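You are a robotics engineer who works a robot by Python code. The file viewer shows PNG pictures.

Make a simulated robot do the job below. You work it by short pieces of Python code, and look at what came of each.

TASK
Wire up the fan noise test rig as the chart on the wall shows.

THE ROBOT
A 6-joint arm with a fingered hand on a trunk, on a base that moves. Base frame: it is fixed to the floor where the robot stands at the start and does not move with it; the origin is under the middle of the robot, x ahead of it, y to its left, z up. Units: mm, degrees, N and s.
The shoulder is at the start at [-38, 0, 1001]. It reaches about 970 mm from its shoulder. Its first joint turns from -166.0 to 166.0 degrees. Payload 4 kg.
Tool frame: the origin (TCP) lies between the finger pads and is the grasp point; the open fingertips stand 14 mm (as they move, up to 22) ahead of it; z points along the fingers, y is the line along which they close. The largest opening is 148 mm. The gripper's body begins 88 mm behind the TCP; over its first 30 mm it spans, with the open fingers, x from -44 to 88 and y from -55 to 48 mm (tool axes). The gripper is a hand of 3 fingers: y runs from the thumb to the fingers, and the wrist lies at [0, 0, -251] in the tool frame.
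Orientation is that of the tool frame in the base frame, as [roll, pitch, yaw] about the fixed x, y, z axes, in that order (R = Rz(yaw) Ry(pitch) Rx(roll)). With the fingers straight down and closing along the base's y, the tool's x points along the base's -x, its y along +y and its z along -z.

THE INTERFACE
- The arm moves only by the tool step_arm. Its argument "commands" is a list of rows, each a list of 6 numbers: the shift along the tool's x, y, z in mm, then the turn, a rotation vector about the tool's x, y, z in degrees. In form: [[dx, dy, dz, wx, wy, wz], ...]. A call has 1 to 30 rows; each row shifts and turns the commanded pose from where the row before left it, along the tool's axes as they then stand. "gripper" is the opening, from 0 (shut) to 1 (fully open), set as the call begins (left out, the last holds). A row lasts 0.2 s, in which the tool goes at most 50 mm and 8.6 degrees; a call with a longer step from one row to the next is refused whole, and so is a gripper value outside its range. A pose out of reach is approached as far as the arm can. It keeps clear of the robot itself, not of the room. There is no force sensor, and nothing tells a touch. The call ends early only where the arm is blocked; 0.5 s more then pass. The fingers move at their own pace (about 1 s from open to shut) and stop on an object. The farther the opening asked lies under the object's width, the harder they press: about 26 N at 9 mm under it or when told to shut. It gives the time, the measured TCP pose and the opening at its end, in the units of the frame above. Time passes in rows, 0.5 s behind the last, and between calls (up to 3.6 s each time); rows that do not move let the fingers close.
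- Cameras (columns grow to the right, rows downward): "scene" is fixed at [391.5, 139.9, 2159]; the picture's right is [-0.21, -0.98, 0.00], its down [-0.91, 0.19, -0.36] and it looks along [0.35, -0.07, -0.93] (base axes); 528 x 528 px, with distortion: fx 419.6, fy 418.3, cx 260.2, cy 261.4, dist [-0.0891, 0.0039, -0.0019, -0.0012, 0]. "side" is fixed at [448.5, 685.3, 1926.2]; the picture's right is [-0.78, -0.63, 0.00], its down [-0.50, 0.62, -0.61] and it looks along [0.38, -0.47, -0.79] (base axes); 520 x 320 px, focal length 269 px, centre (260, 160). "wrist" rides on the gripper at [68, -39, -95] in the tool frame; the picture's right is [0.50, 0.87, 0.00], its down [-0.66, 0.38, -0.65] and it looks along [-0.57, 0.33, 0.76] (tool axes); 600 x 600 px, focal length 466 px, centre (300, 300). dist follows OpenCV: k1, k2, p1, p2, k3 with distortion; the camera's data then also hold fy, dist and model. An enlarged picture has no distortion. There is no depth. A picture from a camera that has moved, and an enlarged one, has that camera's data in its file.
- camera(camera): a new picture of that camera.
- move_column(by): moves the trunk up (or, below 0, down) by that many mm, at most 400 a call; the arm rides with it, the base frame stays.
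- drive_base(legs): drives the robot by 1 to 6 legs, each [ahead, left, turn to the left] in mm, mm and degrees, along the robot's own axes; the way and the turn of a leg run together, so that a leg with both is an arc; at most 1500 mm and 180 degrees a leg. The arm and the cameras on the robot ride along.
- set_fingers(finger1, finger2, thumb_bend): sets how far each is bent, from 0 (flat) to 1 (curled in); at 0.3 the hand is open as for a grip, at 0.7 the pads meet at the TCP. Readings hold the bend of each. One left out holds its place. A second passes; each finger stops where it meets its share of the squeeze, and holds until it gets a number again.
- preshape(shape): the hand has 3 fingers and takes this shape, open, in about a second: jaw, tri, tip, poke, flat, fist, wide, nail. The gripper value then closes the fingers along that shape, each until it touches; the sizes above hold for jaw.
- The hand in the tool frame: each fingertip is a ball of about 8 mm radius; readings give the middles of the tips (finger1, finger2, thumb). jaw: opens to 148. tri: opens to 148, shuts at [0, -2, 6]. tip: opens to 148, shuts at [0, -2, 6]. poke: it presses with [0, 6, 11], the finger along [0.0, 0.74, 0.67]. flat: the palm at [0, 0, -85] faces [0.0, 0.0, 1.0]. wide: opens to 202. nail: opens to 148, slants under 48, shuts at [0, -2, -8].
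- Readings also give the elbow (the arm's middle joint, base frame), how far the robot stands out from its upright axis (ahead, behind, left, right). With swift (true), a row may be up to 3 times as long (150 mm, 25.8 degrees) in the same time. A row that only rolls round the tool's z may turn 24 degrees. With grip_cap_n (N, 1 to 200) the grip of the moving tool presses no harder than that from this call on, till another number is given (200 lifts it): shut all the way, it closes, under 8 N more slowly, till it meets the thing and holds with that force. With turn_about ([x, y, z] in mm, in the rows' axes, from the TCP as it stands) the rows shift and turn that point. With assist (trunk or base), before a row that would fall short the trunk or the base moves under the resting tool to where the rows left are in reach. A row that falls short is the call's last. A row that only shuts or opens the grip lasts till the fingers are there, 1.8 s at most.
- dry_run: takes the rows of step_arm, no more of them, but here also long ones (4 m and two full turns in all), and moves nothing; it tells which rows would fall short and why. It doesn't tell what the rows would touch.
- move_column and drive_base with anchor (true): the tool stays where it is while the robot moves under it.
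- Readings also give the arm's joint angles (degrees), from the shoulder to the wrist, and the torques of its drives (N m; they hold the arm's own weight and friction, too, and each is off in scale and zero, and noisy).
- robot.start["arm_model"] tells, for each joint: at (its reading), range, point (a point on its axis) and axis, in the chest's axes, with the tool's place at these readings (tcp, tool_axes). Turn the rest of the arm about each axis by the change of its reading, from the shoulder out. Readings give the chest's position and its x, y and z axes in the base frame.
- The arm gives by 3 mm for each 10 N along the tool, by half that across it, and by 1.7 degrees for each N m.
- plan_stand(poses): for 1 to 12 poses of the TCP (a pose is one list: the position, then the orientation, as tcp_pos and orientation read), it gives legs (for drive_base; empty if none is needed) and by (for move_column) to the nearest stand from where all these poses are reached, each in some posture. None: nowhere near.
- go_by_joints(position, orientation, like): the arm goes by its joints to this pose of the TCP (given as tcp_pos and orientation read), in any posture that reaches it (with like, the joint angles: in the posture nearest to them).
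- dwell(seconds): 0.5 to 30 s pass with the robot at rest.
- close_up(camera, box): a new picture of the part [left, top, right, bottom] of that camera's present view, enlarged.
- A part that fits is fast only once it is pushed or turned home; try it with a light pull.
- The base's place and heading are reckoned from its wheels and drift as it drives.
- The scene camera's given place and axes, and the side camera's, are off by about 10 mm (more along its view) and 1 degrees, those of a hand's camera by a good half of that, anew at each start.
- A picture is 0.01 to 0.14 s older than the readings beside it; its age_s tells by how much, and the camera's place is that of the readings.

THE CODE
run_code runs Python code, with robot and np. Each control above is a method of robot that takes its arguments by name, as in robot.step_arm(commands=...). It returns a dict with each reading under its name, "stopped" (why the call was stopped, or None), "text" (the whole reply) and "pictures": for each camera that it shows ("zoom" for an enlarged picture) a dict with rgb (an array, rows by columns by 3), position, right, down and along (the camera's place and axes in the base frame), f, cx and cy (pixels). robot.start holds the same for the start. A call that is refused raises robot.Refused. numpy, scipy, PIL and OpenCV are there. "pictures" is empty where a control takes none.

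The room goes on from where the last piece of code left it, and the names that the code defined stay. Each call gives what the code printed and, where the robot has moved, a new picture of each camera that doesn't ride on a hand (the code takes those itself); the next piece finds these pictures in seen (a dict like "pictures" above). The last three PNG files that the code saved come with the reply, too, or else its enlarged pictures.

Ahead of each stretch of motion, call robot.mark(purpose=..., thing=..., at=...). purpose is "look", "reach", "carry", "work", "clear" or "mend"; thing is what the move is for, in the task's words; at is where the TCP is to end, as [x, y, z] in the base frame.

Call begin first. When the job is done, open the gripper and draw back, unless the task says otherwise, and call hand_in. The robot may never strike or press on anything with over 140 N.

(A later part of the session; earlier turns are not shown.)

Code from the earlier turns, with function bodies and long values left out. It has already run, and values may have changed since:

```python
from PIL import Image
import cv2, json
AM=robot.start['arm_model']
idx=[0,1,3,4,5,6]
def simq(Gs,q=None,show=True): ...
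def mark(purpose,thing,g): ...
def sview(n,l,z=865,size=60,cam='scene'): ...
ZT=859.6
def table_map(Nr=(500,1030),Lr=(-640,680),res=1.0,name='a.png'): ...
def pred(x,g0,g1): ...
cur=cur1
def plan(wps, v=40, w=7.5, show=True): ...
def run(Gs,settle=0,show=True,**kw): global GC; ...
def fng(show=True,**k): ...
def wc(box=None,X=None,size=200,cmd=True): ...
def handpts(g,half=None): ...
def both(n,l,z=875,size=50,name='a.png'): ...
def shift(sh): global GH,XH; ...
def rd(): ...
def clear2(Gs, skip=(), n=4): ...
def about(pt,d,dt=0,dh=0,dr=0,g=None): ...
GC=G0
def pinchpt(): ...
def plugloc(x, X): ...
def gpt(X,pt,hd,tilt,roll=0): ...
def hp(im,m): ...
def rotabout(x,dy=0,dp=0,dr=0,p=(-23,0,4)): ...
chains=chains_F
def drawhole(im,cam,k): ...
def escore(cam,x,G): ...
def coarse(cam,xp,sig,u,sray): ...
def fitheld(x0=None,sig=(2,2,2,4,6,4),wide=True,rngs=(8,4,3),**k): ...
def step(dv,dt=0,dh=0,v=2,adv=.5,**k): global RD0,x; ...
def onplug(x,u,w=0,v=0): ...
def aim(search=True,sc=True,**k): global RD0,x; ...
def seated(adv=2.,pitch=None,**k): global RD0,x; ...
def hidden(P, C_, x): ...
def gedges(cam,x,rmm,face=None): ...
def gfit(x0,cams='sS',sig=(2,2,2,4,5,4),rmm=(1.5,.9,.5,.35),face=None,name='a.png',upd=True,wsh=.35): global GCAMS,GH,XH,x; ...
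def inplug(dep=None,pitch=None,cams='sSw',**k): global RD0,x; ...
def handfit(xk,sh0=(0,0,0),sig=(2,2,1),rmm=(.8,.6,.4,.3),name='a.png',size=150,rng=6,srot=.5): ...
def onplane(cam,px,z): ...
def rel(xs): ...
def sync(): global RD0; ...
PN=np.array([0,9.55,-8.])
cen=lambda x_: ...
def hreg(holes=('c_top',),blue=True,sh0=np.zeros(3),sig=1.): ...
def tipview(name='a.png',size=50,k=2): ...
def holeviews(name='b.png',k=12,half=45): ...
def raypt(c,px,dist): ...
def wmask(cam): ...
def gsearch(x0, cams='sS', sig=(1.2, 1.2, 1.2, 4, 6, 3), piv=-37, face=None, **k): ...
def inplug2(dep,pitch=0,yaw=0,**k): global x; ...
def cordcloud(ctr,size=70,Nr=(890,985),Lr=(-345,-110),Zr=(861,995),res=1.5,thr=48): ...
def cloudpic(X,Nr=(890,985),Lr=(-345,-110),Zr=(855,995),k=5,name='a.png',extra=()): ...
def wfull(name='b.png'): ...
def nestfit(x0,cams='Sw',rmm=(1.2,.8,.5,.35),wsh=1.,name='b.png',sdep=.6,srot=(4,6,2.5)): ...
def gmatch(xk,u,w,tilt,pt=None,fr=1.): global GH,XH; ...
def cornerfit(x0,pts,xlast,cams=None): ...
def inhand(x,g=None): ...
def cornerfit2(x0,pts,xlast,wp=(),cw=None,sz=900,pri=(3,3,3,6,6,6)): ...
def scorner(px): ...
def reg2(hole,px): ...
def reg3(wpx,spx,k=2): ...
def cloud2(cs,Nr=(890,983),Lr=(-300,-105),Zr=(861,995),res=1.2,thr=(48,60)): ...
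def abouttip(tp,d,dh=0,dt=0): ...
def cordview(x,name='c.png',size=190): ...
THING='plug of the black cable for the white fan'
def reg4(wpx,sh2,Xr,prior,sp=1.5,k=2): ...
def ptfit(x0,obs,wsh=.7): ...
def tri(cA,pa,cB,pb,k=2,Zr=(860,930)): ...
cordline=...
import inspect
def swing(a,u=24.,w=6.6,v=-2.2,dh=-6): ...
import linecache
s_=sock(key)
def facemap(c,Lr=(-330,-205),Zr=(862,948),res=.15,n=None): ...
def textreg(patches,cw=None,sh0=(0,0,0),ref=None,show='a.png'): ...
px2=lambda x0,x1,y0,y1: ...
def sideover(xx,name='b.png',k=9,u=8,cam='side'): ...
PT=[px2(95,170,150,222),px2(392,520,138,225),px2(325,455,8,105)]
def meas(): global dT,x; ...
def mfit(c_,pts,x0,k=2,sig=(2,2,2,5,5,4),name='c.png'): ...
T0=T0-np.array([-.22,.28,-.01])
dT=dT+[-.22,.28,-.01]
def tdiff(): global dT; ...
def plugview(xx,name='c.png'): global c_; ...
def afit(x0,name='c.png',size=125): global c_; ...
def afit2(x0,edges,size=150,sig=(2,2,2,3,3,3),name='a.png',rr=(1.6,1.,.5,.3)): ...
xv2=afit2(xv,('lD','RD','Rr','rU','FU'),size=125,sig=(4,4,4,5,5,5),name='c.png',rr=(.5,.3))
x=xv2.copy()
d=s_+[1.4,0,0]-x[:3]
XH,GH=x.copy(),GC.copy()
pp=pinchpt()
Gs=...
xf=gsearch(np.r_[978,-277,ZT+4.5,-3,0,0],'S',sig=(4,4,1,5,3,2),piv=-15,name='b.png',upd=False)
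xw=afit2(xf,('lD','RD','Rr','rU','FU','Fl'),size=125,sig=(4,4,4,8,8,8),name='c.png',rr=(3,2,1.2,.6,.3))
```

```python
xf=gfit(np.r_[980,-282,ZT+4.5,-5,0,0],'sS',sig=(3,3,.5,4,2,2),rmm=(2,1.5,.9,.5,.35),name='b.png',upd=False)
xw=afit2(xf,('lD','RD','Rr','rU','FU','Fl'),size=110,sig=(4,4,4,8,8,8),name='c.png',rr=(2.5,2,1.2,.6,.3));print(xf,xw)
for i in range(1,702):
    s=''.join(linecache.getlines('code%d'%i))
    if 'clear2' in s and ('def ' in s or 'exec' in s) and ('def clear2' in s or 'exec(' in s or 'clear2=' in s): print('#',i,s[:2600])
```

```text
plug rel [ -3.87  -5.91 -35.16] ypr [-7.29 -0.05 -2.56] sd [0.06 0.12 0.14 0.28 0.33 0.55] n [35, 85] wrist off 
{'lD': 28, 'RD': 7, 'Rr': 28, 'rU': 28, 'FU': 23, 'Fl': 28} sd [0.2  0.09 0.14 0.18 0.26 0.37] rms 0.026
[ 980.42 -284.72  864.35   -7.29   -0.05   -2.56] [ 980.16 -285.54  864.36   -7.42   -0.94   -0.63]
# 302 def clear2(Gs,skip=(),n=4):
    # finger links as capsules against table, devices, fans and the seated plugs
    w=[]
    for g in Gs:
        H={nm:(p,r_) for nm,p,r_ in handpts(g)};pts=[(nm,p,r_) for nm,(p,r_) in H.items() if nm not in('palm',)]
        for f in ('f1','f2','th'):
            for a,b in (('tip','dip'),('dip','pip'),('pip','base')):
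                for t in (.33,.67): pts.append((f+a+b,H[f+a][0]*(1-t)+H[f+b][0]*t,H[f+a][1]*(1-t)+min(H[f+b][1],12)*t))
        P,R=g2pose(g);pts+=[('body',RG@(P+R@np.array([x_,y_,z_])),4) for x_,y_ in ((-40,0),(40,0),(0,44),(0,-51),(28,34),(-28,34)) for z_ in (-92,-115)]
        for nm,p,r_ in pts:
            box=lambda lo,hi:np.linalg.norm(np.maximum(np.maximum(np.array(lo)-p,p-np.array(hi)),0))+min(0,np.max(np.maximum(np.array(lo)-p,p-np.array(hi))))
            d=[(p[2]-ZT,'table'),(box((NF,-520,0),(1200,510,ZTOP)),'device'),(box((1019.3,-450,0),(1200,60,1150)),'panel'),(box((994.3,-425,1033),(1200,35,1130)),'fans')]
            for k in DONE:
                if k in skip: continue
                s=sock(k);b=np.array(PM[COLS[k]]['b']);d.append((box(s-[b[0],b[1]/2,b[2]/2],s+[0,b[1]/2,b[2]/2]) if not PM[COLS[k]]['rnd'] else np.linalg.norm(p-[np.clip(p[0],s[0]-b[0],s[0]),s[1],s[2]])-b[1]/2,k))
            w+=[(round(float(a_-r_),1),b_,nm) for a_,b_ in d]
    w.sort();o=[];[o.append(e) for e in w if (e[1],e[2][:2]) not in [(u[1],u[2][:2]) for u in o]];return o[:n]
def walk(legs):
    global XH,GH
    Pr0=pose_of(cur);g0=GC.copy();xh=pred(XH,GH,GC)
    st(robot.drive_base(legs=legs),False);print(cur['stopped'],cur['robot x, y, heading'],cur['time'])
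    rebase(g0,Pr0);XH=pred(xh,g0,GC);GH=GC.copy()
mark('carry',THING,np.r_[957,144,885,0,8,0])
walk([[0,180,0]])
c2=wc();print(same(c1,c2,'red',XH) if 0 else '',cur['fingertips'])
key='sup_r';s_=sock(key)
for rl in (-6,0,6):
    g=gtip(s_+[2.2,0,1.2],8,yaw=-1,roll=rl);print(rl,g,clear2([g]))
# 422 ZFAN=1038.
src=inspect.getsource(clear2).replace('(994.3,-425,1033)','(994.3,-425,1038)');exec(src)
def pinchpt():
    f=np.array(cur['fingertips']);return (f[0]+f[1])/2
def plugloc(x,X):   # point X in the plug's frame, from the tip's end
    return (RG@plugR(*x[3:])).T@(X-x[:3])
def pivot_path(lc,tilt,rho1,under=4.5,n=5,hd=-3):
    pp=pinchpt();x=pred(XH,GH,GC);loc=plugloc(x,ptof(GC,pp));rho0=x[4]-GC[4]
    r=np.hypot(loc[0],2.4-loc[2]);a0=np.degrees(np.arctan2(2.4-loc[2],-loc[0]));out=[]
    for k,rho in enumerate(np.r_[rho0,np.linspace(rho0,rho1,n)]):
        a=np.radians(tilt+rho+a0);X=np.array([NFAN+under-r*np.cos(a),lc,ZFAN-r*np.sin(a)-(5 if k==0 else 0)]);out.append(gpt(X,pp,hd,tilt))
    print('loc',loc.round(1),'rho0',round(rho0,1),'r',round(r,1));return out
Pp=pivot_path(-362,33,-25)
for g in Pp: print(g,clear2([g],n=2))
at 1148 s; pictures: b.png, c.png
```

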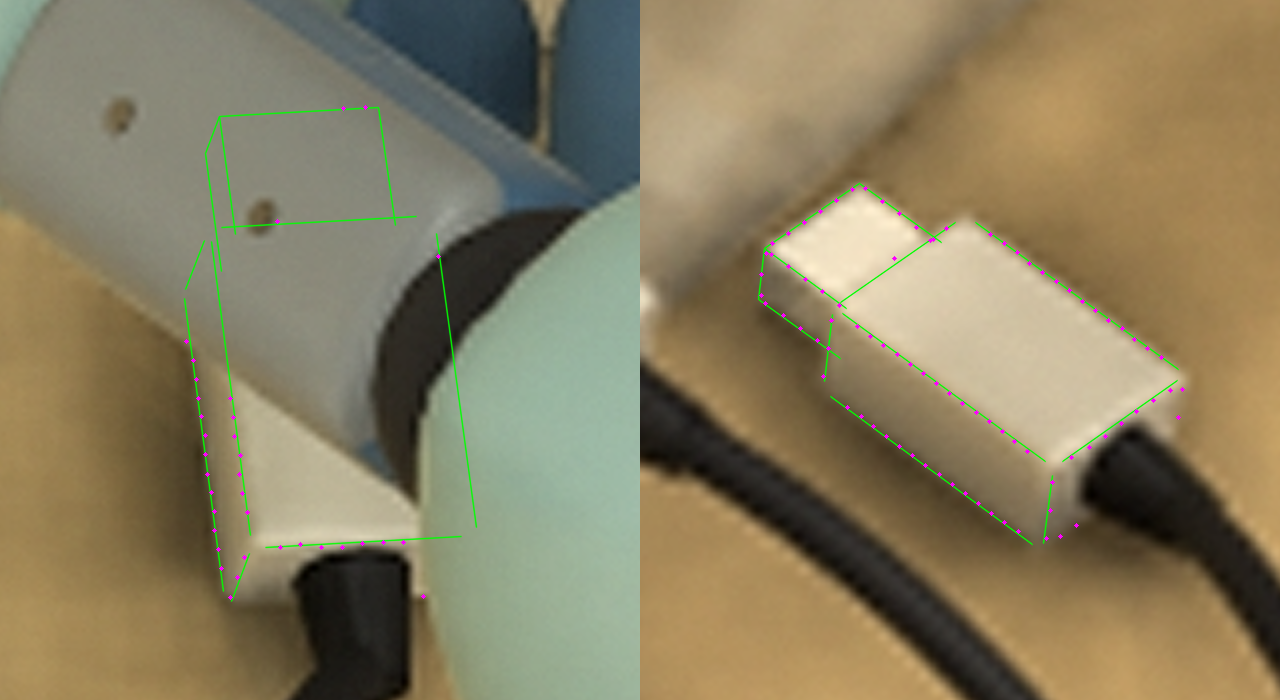

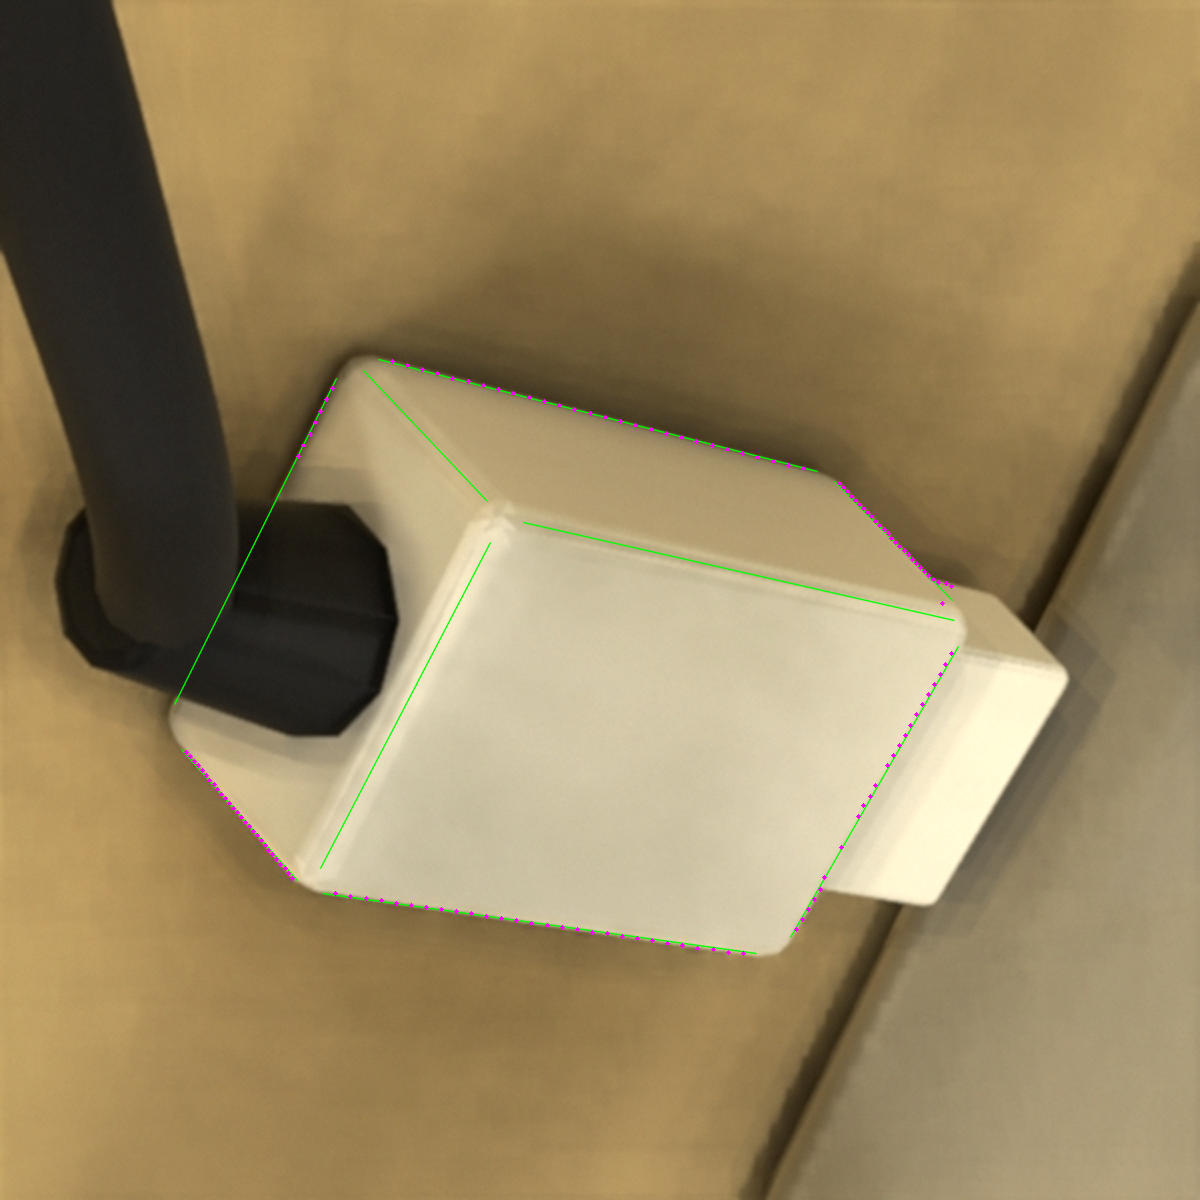

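```python
xk=np.r_[980.3,-285.2,864.2,-7.35,0,0]
import copy
def with_tips(t,f):
    sv=cur['fingertips'];cur['fingertips']=t
    try: return f()
    finally: cur['fingertips']=sv
TO=[[18.6,10.1,-8.6],[-16.6,10.3,-8.7],[-.6,27.9,-43.2]];TC=[[14.2,6.3,-10.4],[-13.2,7.1,-10.],[-.6,27.9,-43.2]]
for tl in (22,30,38,46):
    for hd in (-13,-7,-1):
        g=gpt(onplug(xk,8.,6.3),PN,hd,tl);print(tl,hd,with_tips(TO,lambda:clear2([g],n=5)))
g=gpt(onplug(xk,8.,6.3),PN,-10,30)
for nm,p,r_ in with_tips(TO,lambda:handpts(g)): print(nm,p.round(1),r_)
```

```text
22 -13 [(-6.8, 'c_rear', 'f1dippip'), (-1.5, 'c_side', 'f2dippip'), (-1.1, 'device', 'f1pip'), (2.8, 'table', 'f1tip'), (3.0, 'table', 'f2tip')]
22 -7 [(-8.3, 'c_rear', 'f1dippip'), (-6.2, 'c_side', 'f2dippip'), (2.8, 'table', 'f1tip'), (3.0, 'table', 'f2tip'), (4.0, 'device', 'f1pip')]
22 -1 [(-10.9, 'c_side', 'f2dippip'), (-9.2, 'c_rear', 'f1dippip'), (2.8, 'table', 'f1tip'), (3.0, 'table', 'f2tip'), (8.4, 'device', 'f1dip')]
30 -13 [(-7.7, 'c_rear', 'f1dippip'), (0.6, 'c_side', 'f2dippip'), (2.4, 'device', 'f1dip'), (3.0, 'table', 'f1tip'), (3.2, 'table', 'f2tip')]
30 -7 [(-8.8, 'c_rear', 'f1dippip'), (-2.8, 'c_side', 'f2dippip'), (3.0, 'table', 'f1tip'), (3.2, 'table', 'f2tip'), (6.0, 'device', 'f1dip')]
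30 -1 [(-8.5, 'c_rear', 'f1dippip'), (-6.8, 'c_side', 'f2dippip'), (3.0, 'table', 'f1tip'), (3.2, 'table', 'f2tip'), (8.0, 'table', 'thpip')]
38 -13 [(-8.7, 'c_rear', 'f1dippip'), (1.1, 'table', 'thpip'), (2.9, 'c_side', 'f2dippip'), (3.1, 'table', 'f1tip'), (3.3, 'table', 'f2tip')]
38 -7 [(-9.0, 'c_rear', 'f1dippip'), (-0.8, 'c_side', 'f2dippip'), (1.1, 'table', 'thpip'), (3.1, 'table', 'f1tip'), (3.3, 'table', 'f2tip')]
38 -1 [(-4.5, 'c_rear', 'f1dippip'), (-4.0, 'c_side', 'f2dippip'), (1.1, 'table', 'thpip'), (3.1, 'table', 'f1tip'), (3.3, 'table', 'f2tip')]
46 -13 [(-9.6, 'c_rear', 'f1dippip'), (-5.8, 'table', 'thpip'), (3.3, 'table', 'f1tip'), (3.5, 'table', 'f2tip'), (5.3, 'device', 'f1dip')]
46 -7 [(-5.8, 'table', 'thpip'), (-5.3, 'c_rear', 'f1dippip'), (1.7, 'c_side', 'f2dippip'), (3.3, 'table', 'f1tip'), (3.5, 'table', 'f2tip')]
46 -1 [(-5.8, 'table', 'thpip'), (-1.9, 'c_side', 'f2dippip'), (-1.1, 'c_rear', 'f1dippip'), (3.3, 'table', 'f1tip'), (3.5, 'table', 'f2tip')]
f1tip [ 962.9 -263.1  871.1] 8.5
f1dip [ 971.3 -247.8  880.6] 9
f1pip [ 967.1 -232.7  909.8] 10.5
f1base [ 930.9 -244.1  948. ] 15
f2tip [ 956.5 -300.   871.3] 8.5
f2dip [ 959.2 -317.3  880.7] 9
f2pip [ 949.3 -330.9  909.5] 10.5
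f2base [ 919.5 -308.9  948. ] 15
thtip [ 960.  -282.6  896.8] 8.5
thdip [ 943.7 -279.8  881.4] 9
thpip [ 910.3 -273.9  878.1] 10.5
thbase [ 876.6 -267.9  919.5] 15
cam [ 880.2 -195.5  927. ] 20
palm [ 897.6 -271.7  958.4] 46
flange [ 860.7 -265.1 1023.3] 42
wrist [ 830.7 -259.9 1076.2] 55
at 1148 s; pictures: none, as the robot has not moved
```

```python
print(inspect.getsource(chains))
g=gpt(onplug(np.r_[s_+[1.4,0,0],0,0,0],11,9),[0.6,5.3,-11],0,29);x0=np.r_[s_+[1.4,0,0],0,0,0]
for th in ([-.6,27.9,-43.2],[-.1,18.6,-29.3],[0,8,-17],[0,-2,-10],[0,-10,-8],[0,-20,-8]):
    H=with_tips([TC[0],TC[1],th],lambda:handpts(g));print(th,[(nm,(plugloc(x0,p)+[30,0,0]).round(1).tolist()) for nm,p,r_ in H if nm in('thtip','thdip','thpip')])
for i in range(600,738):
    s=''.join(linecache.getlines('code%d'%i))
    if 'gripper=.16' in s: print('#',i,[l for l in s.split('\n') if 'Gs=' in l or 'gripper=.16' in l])
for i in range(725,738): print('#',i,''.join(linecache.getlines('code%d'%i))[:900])
```

```text
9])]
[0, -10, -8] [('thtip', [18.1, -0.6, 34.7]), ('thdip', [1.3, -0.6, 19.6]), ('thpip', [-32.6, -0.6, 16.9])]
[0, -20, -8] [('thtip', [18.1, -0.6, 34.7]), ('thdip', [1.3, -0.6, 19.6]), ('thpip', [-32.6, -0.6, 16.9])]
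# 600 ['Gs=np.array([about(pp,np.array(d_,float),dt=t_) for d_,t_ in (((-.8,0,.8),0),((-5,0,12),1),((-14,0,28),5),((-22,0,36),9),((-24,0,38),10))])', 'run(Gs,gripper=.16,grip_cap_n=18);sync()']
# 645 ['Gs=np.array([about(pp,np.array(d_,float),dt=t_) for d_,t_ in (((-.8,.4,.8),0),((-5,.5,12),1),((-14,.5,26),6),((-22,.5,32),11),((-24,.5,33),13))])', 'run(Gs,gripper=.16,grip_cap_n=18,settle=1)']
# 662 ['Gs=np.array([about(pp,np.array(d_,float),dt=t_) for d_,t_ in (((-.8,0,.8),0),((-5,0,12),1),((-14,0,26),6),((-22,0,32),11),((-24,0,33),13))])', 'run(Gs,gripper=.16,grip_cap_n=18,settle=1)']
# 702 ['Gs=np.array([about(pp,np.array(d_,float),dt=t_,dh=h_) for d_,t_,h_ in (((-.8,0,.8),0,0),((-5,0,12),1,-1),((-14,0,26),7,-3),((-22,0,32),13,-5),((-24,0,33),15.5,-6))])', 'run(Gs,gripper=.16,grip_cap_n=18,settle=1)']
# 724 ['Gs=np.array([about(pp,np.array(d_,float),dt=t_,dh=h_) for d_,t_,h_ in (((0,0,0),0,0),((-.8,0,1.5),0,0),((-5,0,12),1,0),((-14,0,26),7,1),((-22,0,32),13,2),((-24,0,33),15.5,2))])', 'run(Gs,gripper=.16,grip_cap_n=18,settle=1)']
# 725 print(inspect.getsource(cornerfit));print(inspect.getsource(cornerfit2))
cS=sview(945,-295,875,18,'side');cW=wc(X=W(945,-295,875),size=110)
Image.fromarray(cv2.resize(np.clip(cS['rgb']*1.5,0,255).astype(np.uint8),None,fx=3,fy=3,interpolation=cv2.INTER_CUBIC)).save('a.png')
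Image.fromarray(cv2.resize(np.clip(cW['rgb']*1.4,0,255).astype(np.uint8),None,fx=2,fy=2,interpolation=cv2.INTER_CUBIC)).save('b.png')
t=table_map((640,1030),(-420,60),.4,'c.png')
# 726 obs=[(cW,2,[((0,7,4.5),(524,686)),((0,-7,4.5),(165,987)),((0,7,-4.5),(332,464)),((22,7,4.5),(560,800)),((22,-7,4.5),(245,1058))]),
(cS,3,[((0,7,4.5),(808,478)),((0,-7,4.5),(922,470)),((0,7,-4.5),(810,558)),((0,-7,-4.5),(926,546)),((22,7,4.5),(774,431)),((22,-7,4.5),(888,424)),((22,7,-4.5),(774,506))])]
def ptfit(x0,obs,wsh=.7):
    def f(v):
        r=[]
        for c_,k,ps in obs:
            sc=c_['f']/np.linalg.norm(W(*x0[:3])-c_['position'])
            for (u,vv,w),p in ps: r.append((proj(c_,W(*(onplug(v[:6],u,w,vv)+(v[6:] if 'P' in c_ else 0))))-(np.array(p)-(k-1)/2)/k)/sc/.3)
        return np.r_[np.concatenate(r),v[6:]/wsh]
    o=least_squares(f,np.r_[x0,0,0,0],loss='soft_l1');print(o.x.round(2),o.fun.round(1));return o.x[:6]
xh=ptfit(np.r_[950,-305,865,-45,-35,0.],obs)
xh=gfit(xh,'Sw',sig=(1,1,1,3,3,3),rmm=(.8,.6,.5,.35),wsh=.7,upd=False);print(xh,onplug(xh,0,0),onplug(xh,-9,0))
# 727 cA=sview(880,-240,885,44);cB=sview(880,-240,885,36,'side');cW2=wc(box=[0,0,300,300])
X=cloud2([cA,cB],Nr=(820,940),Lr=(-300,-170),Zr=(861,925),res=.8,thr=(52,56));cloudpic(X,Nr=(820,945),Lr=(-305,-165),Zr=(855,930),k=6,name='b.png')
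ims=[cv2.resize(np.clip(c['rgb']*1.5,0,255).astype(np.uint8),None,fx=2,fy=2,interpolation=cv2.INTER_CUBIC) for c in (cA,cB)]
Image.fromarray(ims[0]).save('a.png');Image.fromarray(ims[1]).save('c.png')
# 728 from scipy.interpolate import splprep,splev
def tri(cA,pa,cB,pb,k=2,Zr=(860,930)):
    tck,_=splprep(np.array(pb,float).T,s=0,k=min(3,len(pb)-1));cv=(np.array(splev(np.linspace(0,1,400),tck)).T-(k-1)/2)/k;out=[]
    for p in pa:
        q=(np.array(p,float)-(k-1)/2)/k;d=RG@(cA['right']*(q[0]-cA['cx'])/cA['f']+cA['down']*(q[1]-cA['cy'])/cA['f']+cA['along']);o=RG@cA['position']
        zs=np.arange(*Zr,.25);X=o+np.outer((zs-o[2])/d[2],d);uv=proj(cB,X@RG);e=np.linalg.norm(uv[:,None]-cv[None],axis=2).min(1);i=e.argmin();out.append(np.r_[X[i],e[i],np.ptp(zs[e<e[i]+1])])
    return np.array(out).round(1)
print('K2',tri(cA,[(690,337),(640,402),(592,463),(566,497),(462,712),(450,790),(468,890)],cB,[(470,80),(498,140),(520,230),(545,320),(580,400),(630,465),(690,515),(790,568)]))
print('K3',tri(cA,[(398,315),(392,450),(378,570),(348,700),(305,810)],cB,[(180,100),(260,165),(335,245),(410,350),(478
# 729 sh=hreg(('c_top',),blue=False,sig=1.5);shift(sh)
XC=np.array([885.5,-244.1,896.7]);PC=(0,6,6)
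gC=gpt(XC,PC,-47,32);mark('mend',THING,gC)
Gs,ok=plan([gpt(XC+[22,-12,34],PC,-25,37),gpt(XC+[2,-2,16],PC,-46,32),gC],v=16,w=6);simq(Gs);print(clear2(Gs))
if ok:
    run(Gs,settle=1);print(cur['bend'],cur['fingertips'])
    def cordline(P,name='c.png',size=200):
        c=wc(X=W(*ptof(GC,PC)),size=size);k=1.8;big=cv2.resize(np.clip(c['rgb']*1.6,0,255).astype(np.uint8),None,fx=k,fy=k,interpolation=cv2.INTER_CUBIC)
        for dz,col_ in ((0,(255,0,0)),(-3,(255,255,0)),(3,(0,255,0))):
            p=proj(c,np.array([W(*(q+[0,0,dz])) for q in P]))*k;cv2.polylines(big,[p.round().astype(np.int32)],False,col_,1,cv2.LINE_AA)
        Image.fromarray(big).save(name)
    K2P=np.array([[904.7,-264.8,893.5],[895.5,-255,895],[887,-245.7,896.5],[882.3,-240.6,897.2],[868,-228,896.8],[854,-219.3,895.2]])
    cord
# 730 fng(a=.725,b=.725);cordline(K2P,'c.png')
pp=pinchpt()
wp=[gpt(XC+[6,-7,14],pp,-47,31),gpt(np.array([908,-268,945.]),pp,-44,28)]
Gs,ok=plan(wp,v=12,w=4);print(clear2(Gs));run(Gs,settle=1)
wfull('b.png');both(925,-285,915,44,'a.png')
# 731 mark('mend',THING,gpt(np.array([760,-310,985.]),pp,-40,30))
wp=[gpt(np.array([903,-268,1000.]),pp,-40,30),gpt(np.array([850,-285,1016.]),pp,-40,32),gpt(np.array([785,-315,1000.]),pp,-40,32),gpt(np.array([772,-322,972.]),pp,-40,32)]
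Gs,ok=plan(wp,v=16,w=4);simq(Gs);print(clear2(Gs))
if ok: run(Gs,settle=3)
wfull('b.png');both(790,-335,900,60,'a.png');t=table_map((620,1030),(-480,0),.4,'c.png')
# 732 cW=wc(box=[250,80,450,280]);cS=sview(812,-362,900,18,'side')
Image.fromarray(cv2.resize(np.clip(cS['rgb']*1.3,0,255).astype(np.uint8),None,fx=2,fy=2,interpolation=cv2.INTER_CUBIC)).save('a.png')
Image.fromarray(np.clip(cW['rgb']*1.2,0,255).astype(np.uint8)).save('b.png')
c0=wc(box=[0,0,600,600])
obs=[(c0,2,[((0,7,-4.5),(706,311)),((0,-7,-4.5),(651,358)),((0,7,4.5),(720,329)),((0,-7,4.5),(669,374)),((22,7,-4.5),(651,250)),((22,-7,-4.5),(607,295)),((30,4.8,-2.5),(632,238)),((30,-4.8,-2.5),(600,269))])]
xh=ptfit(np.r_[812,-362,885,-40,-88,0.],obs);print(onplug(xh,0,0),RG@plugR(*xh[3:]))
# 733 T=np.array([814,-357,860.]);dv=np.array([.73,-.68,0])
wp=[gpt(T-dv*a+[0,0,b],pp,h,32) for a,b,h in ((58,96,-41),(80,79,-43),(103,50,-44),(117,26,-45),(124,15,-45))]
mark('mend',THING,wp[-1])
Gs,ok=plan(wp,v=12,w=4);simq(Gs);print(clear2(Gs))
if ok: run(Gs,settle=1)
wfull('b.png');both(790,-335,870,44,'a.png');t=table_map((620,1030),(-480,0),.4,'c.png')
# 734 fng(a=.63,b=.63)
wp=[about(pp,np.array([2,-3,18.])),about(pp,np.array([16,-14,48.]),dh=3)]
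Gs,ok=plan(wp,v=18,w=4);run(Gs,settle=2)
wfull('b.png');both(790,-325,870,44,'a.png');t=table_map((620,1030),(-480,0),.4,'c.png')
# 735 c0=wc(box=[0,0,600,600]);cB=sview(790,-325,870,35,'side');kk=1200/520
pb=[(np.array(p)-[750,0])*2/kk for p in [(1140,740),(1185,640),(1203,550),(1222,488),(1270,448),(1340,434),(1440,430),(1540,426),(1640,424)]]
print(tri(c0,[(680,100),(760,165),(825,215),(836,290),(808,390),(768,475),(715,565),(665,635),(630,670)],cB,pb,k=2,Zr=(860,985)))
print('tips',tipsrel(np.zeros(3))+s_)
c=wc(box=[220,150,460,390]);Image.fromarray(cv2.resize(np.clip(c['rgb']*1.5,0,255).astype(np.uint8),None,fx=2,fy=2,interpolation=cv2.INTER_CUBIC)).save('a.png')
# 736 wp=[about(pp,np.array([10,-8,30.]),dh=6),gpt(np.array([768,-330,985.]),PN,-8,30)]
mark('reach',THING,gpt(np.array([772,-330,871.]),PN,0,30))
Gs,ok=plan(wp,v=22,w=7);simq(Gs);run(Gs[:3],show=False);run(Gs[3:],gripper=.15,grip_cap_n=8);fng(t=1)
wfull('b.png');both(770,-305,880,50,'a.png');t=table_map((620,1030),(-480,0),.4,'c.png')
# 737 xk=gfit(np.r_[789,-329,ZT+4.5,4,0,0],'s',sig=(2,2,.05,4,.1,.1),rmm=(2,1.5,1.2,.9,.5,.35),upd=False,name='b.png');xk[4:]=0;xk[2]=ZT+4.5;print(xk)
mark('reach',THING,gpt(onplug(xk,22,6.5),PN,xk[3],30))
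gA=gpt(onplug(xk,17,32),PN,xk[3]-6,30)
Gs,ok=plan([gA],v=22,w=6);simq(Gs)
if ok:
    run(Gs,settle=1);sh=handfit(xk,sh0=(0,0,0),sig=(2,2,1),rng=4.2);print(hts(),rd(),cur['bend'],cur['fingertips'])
at 1148 s; pictures: none, as the robot has not moved
```

```python
def with_state(t,b,f):
    sv=cur['fingertips'],cur['bend'];cur['fingertips']=t;cur['bend']=b
    try: return f()
    finally: cur['fingertips'],cur['bend']=sv
print(cur['bend'],cur['fingertips'])
g=gpt(onplug(x0,11,9),[0.6,5.3,-11],0,29)
for tb in (1,.95,.9,.85,.8,.75,.7):
    try:
        H=with_state(TC,[.71,.71,tb],lambda:handpts(g));print(tb,[(nm,(plugloc(x0,p)+[30,0,0]).round(1).tolist()) for nm,p,r_ in H if nm in('thtip','thdip','thpip')])
    except Exception as e: print(e)
```

```text
[0.7, 0.7, 0.93] [[12.2, 6.9, 0.3], [-12.6, 6.6, -0.9], [-0.1, 18.6, -29.3]]
1 [('thtip', [18.1, -0.6, 34.7]), ('thdip', [1.3, -0.6, 19.6]), ('thpip', [-32.6, -0.6, 16.9])]
0.95 [('thtip', [18.1, -0.6, 34.7]), ('thdip', [1.3, -0.6, 19.6]), ('thpip', [-32.6, -0.6, 16.9])]
0.9 [('thtip', [18.1, -0.6, 34.7]), ('thdip', [1.3, -0.6, 19.6]), ('thpip', [-32.6, -0.6, 16.9])]
0.85 [('thtip', [18.1, -0.6, 34.7]), ('thdip', [1.3, -0.6, 19.6]), ('thpip', [-32.6, -0.6, 16.9])]
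0.8 [('thtip', [18.1, -0.6, 34.7]), ('thdip', [1.3, -0.6, 19.6]), ('thpip', [-32.6, -0.6, 16.9])]
0.75 [('thtip', [18.1, -0.6, 34.7]), ('thdip', [1.3, -0.6, 19.6]), ('thpip', [-32.6, -0.6, 16.9])]
0.7 [('thtip', [18.1, -0.6, 34.7]), ('thdip', [1.3, -0.6, 19.6]), ('thpip', [-32.6, -0.6, 16.9])]
at 1148 s; pictures: none, as the robot has not moved
```

```python
cA=sview(915,-265,880,36);cB=sview(915,-265,880,32,'side');cW=wc(box=[0,0,300,300])
for c,nm in ((cA,'a.png'),(cB,'b.png'),(cW,'c.png')):
    Image.fromarray(cv2.resize(np.clip(c['rgb']*1.4,0,255).astype(np.uint8),None,fx=2,fy=2,interpolation=cv2.INTER_CUBIC)).save(nm)
```

```text
at 1148 s; pictures: a.png, b.png, c.png
```

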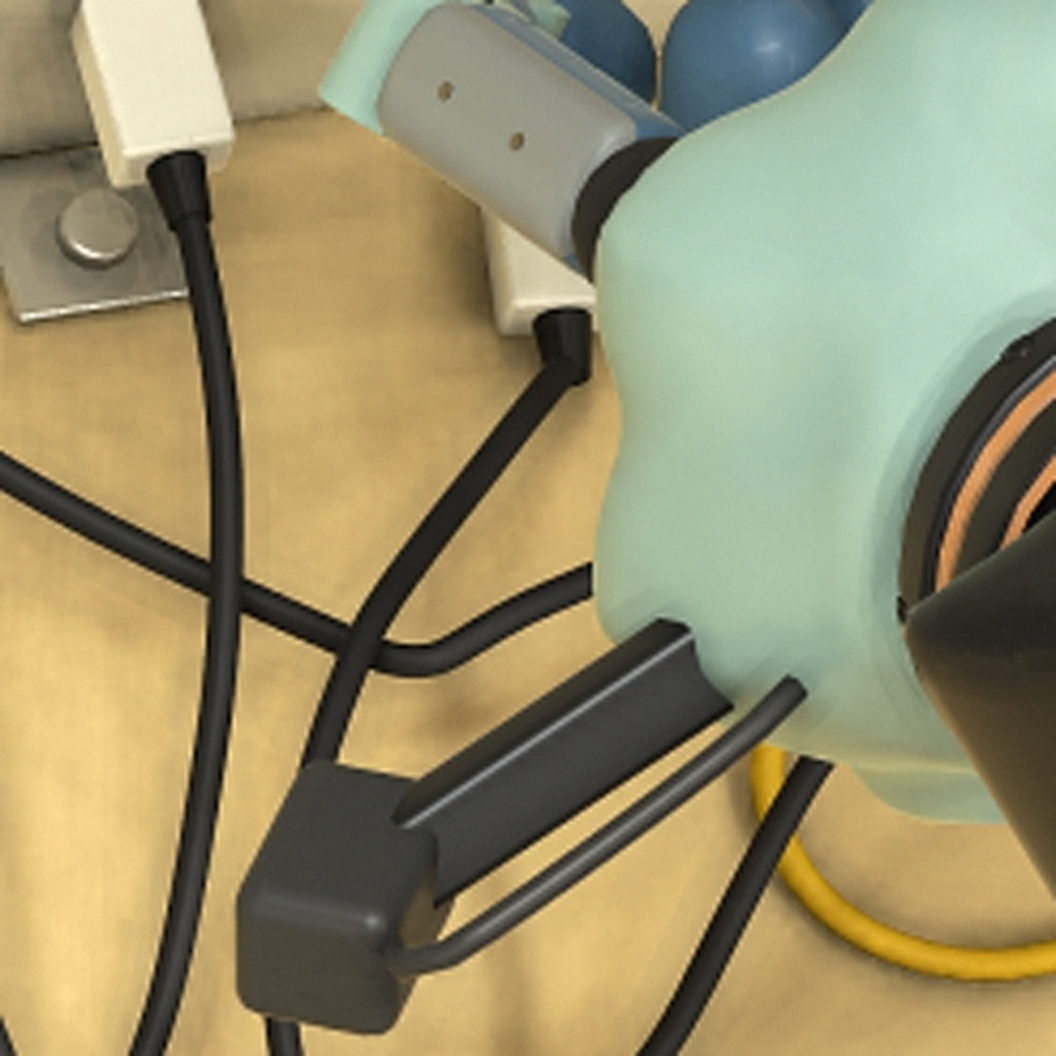

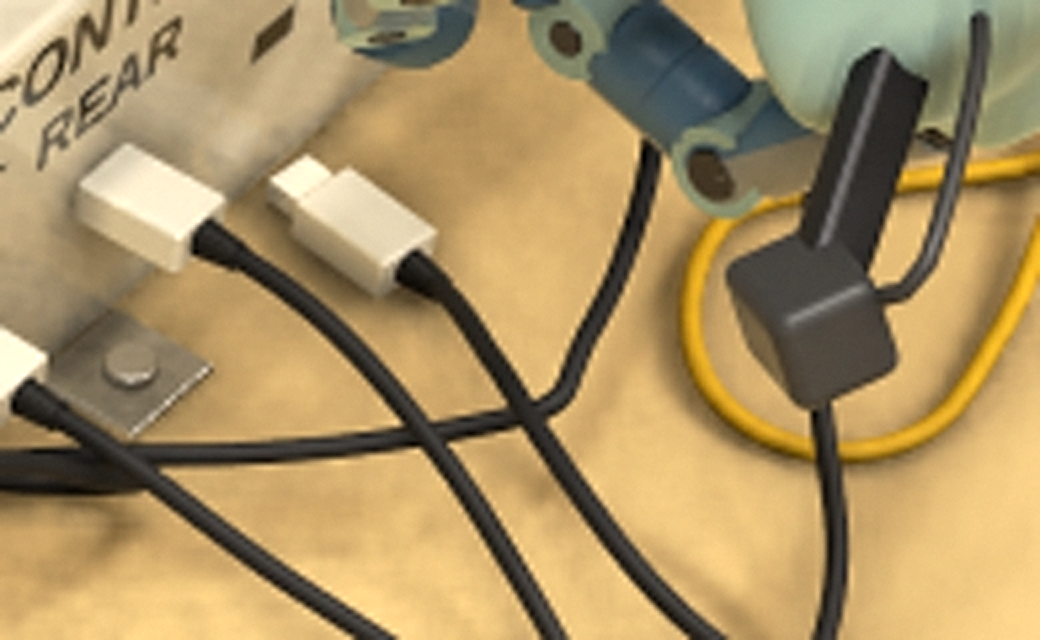

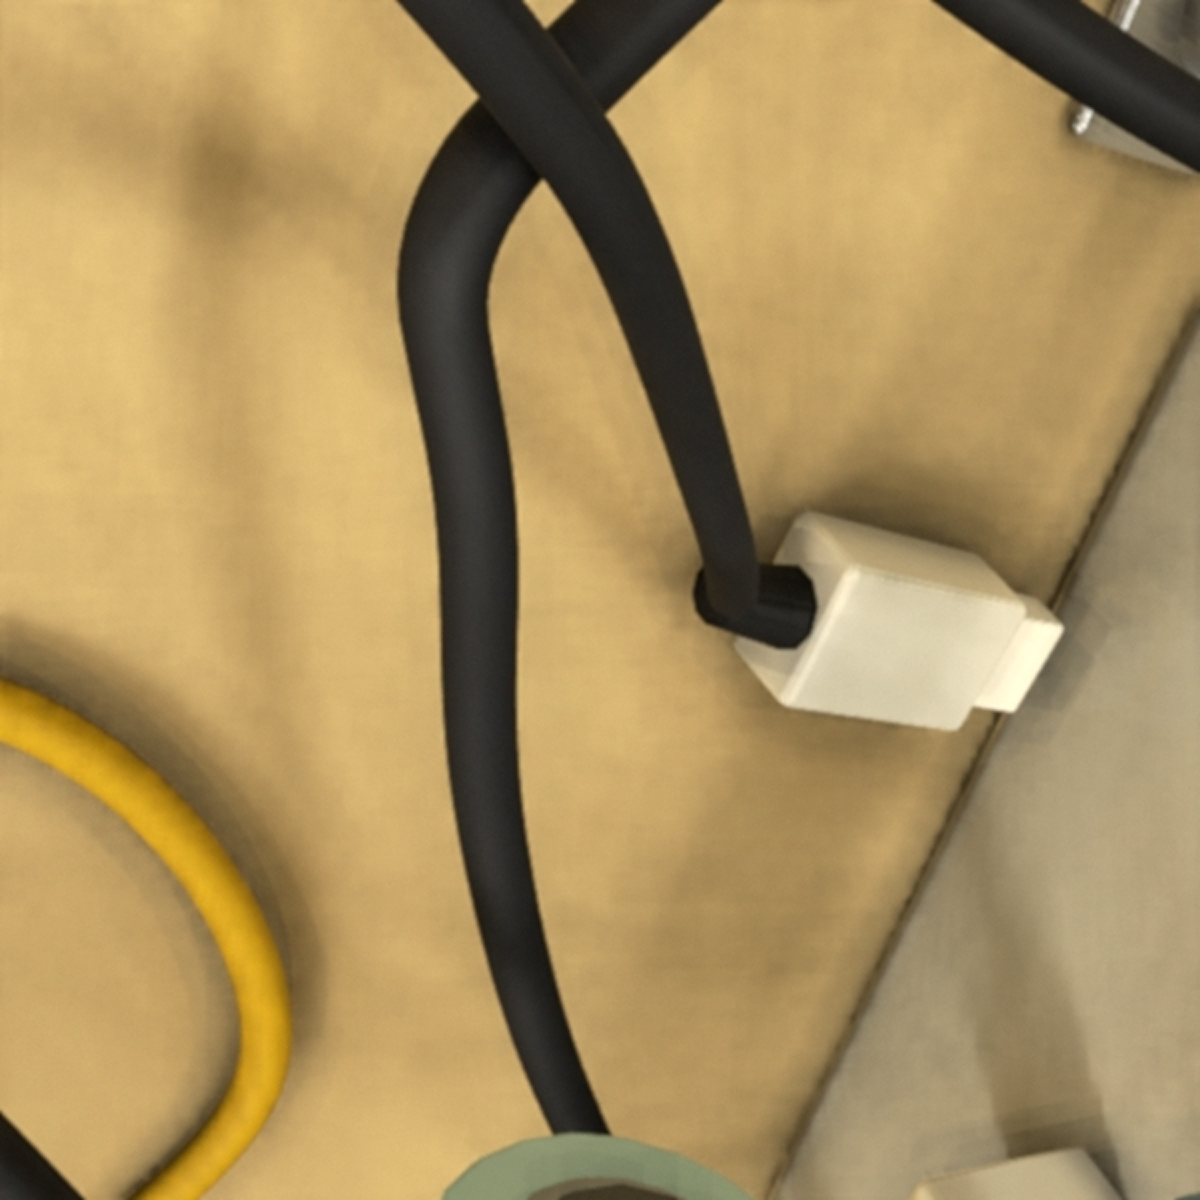

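```python
K2a=tri(cA,[(562,370),(520,420),(470,485),(420,552),(375,620),(345,685),(320,755)],cB,[(425,275),(455,300),(490,360),(530,420),(580,500),(640,575),(700,635)]);print('K2 sS',K2a)
K2b=tri(cW,[(733,595),(715,500),(680,380),(640,260),(585,150),(520,70),(470,10)],cA,[(570,360),(520,420),(470,485),(420,552),(375,620),(345,685),(320,755)]);print('K2 ws',K2b)
K1a=tri(cW,[(640,10),(560,85),(470,190),(443,280),(470,500),(480,720),(510,930),(575,1125)],cB,[(300,448),(420,435),(510,418),(560,398),(580,350),(615,280),(640,215),(653,145),(660,60)]);print('K1 wS',K1a)
K1b=tri(cA,[(10,470),(120,530),(280,615),(380,655),(430,660),(520,610),(585,582)],cB,[(10,462),(150,457),(300,448),(420,435),(510,418),(560,398),(580,350),(615,280),(640,215),(653,145)]);print('K1 sS',K1b)
K3a=tri(cA,[(192,240),(215,350),(228,500),(222,650),(205,800),(175,960)],cB,[(230,255),(290,295),(360,360),(425,435),(490,530),(550,635)]);print('K3',K3a)
```

```text
K2 sS [[ 943.7 -278.8  866.     0.1    1.5]
 [ 934.7 -269.6  874.2    0.1    1.5]
 [ 924.6 -259.5  881.     0.2    1.8]
 [ 914.7 -249.8  886.8    0.2    1.5]
 [ 904.9 -240.8  892.2    0.1    1.5]
 [ 896.3 -234.5  895.     0.     1.5]
 [ 887.9 -229.4  895.5    0.     1.2]]
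K2 ws [[ 945.4 -281.4  863.8    2.8    3. ]
 [ 934.2 -268.8  871.5    0.2    4. ]
 [ 921.  -255.8  881.     0.1    3.5]
 [ 911.1 -246.3  888.     0.2    3.5]
 [ 904.8 -240.7  890.5    0.1    4. ]
 [ 902.6 -239.1  887.5    0.1    4.8]
 [ 900.5 -237.7  886.     0.     5.2]]
K1 wS [[ 887.4 -226.3  917.5    0.1   32.2]
 [ 903.4 -238.5  889.5    0.1   23.2]
 [ 899.4 -243.5  891.     0.2   11.5]
 [ 899.6 -248.2  890.2    0.1   23. ]
 [ 903.9 -259.5  890.2    0.1    2.2]
 [ 908.6 -274.2  889.5    0.1    2.8]
 [ 913.6 -289.4  891.5    0.2    2.5]
 [ 924.9 -310.6  891.2    0.1    2.8]]
K1 sS [[ 933.2 -204.8  886.5    0.2    2. ]
 [ 923.4 -215.8  886.5    0.     2. ]
 [ 908.5 -230.9  889.2    0.3    2.5]
 [ 889.8 -232.2  918.8    0.2   32. ]
 [ 897.1 -244.5  896.5    0.2   12.5]
 [ 902.5 -257.1  894.2    0.1   36.8]
 [ 906.4 -266.8  890.     0.1    7.5]]
K3 [[ 953.  -229.1  899.8    0.1    1.2]
 [ 939.5 -229.   897.8    0.2    1.5]
 [ 922.3 -227.2  893.2    0.1    1.2]
 [ 905.4 -223.2  889.     0.3    1.8]
 [ 889.6 -218.6  882.8    0.3    1.8]
 [ 872.2 -211.7  878.     5.     4.5]]
at 1148 s; pictures: none, as the robot has not moved
```

```python
XC=np.array([882.,-226.5,896.]);PC=(0,6,6)
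gC=gpt(XC,PC,-24,32);mark('mend',THING,gC)
Gs,ok=plan([gpt(XC+[30,-24,36],PC,-14,38),gpt(XC+[3,-2,22],PC,-24,32)],v=18,w=6);simq(Gs);print(clear2(Gs))
if ok:
    run(Gs,settle=1);print(cur['bend'],cur['fingertips'])
    K2P=K2a[2:,:3];cordline(np.vstack([K2P,K2P[-1]+[-18,7,-.5]]),'c.png',size=330)
    cW=wc(box=[0,0,600,600]);cB=sview(880,-228,890,32,'side')
    for c,nm in ((cW,'a.png'),(cB,'b.png')): Image.fromarray(cv2.resize(np.clip(c['rgb']*1.4,0,255).astype(np.uint8),None,fx=2,fy=2,interpolation=cv2.INTER_CUBIC)).save(nm)
```

```text
7 rows 1 0 every row is in reach []
Traceback (most recent call last):
  File "code33", line 39, in simq
    q,e=ik(*to_odom(*g2pose(g)),ch,q);Q.append(q);E.append(e)
        ~~^^^^^^^^^^^^^^^^^^^^^^^^^^^
  File "code22", line 14, in ik
    s=least_squares(f,np.clip(q0,RN[:,0]+.1,RN[:,1]-.1),bounds=(RN[:,0],RN[:,1]),xtol=1e-6,ftol=1e-6)
  File "code22", line 13, in f
    p,r,_=fk(q,chest);return np.r_[p-P,Rot.from_matrix(r@R.T).as_rotvec()*300]
          ~~^^^^^^^^^
  File "code17", line 15, in fk
    pts.append(cp+cR@(Rm@PT[i]+t))
                      ~~^~~~~~
ValueError: matmul: Input operand 1 has a mismatch in its core dimension 0, with gufunc signature (n?,k),(k,m?)->(n?,m?) (size 4 is different from 3)
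at 1148 s; pictures: scene, side
```

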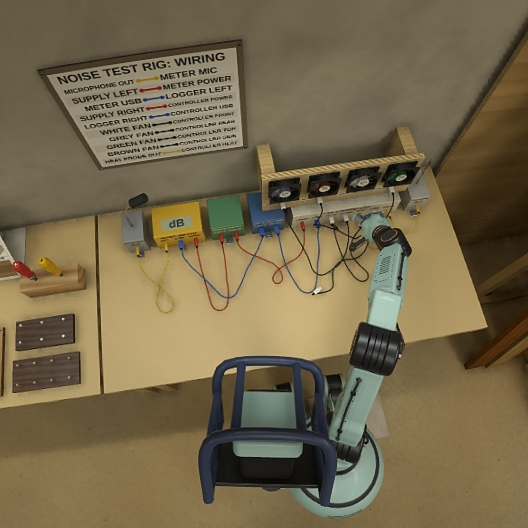

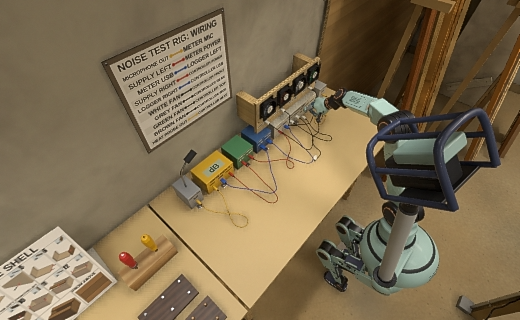

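```python
TXP=list(PT)
src17=''.join(linecache.getlines('code17'));print([l for l in src17.split('\n') if 'PT' in l or 'AX' in l][:4])
import types,ast,re
last=max(int(k[4:]) for k in linecache.cache if re.fullmatch(r'code\d+',k));mine=set()
for i in range(738,last+1):
    try: t_=ast.parse(''.join(linecache.getlines('code%d'%i)))
    except Exception: continue
    def walk_(n_):
        for ch in ast.iter_child_nodes(n_):
            if isinstance(ch,ast.FunctionDef): mine.add(ch.name);continue
            if isinstance(ch,(ast.Lambda,ast.ListComp)): continue
            if isinstance(ch,ast.Name) and isinstance(ch.ctx,ast.Store): mine.add(ch.id)
            walk_(ch)
    walk_(t_)
import dis
def gl(co):
    s={i.argval for i in dis.get_instructions(co) if i.opname=='LOAD_GLOBAL'}
    for c0_ in co.co_consts:
        if isinstance(c0_,types.CodeType): s|=gl(c0_)
    return s
use={}
for nm,f_ in list(globals().items()):
    if isinstance(f_,types.FunctionType) and f_.__globals__ is globals() and nm not in mine:
        for g_ in gl(f_.__code__)&mine: use.setdefault(g_,[]).append(nm)
print({k_:v_[:6] for k_,v_ in use.items()})
```

```text
["AT=np.array(AM['at'])[idx];PT=np.array(AM['point'])[idx];AX=np.array(AM['axis'])[idx];AX/=np.linalg.norm(AX,axis=1)[:,None];RN=np.array(AM['range'])[idx]", '        pts.append(cp+cR@(Rm@PT[i]+t))', '        Ri=Rot.from_rotvec(AX[i]*np.radians(q[i]-AT[i])).as_matrix()', '        t=t+Rm@(PT[i]-Ri@PT[i]);Rm=Rm@Ri']
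{'PT': ['fk'], 'REF': ['track'], 'XH': ['track', 'fitheld', 'look', 'gtip', 'shift', 'seated'], 'GH': ['track', 'fitheld', 'look', 'gtip', 'shift', 'seated'], 's_': ['track', 'fitheld', 'seat', 'rel', 'look', 'seated'], 'c': ['seat', 'mkrows', 'look', 'centre'], 'key': ['seat', 'holeoff', 'scam', 'gfit', 'holeviews', 'nestfit'], 'sh': ['seat'], 't': ['wristq', 'mkrows'], 'RD0': ['seated', 'aim', 'step', 'inplug', 'sync'], 'J': ['aimfrom'], 'x': ['gfit', 'inplug2'], 'PC': ['cordline']}
at 1148 s; pictures: none, as the robot has not moved
```

```python
print([l for l in src17.split('\n') if 'idx' in l][:2],idx)
PT=np.array(AM['point'])[idx]
def tdiff():
    global dT
    import io,contextlib
    with contextlib.redirect_stdout(io.StringIO()): A1,b1=textreg(TXP,sh0=T0,show='d.png')
    dT=np.linalg.lstsq(A1,b1,rcond=None)[0]-T0;print('text diff',dT,'tip',pred(XH,GH,GC)[:3]+dT-s_)
simq(Gs);print(clear2(Gs))
if ok:
    run(Gs,settle=1);print(cur['bend'],cur['fingertips'])
    K2P=K2a[2:,:3];cordline(np.vstack([K2P,K2P[-1]+[-18,7,-.5]]),'c.png',size=330)
    cW=wc(box=[0,0,600,600]);cB=sview(880,-228,890,32,'side')
    for c,nm in ((cW,'a.png'),(cB,'b.png')): Image.fromarray(cv2.resize(np.clip(c['rgb']*1.4,0,255).astype(np.uint8),None,fx=2,fy=2,interpolation=cv2.INTER_CUBIC)).save(nm)
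```

```text
['idx=[0,1,3,4,5,6]', "AT=np.array(AM['at'])[idx];PT=np.array(AM['point'])[idx];AX=np.array(AM['axis'])[idx];AX/=np.linalg.norm(AX,axis=1)[:,None];RN=np.array(AM['range'])[idx]"] [0, 1, 3, 4, 5, 6]
n 7 end q [ 16.   5. 101.  -3.  30.  11.] min [ 16.   5.  93.  -3.  25. -56.] max [ 27.  12. 101.  47.  30.  11.] step [ 2.  3.  3. 12.  3. 16.] err 0.0
[(32.1, 'device', 'f1tip'), (34.7, 'device', 'f2tip'), (36.1, 'c_rear', 'f1tip'), (42.2, 'c_side', 'f2tip')]
t 1150.0 g [ 877.72 -226.83  931.26  -24.03   32.1    -0.1 ] err [-1.66 -0.83  0.59 -0.03  0.1  -0.1 ] q [ 16.    4.4 100.9  -2.5  30.3  11. ] tips [[18.9, 9.7, 6.7], [-17.7, 11.4, 6.4]]
[0.63, 0.63, 1.0] [[18.9, 9.7, 6.7], [-17.7, 11.4, 6.4], [-0.9, 28.2, -37.9]]
at 1150 s; pictures: scene, side, c.png, a.png, b.png
```

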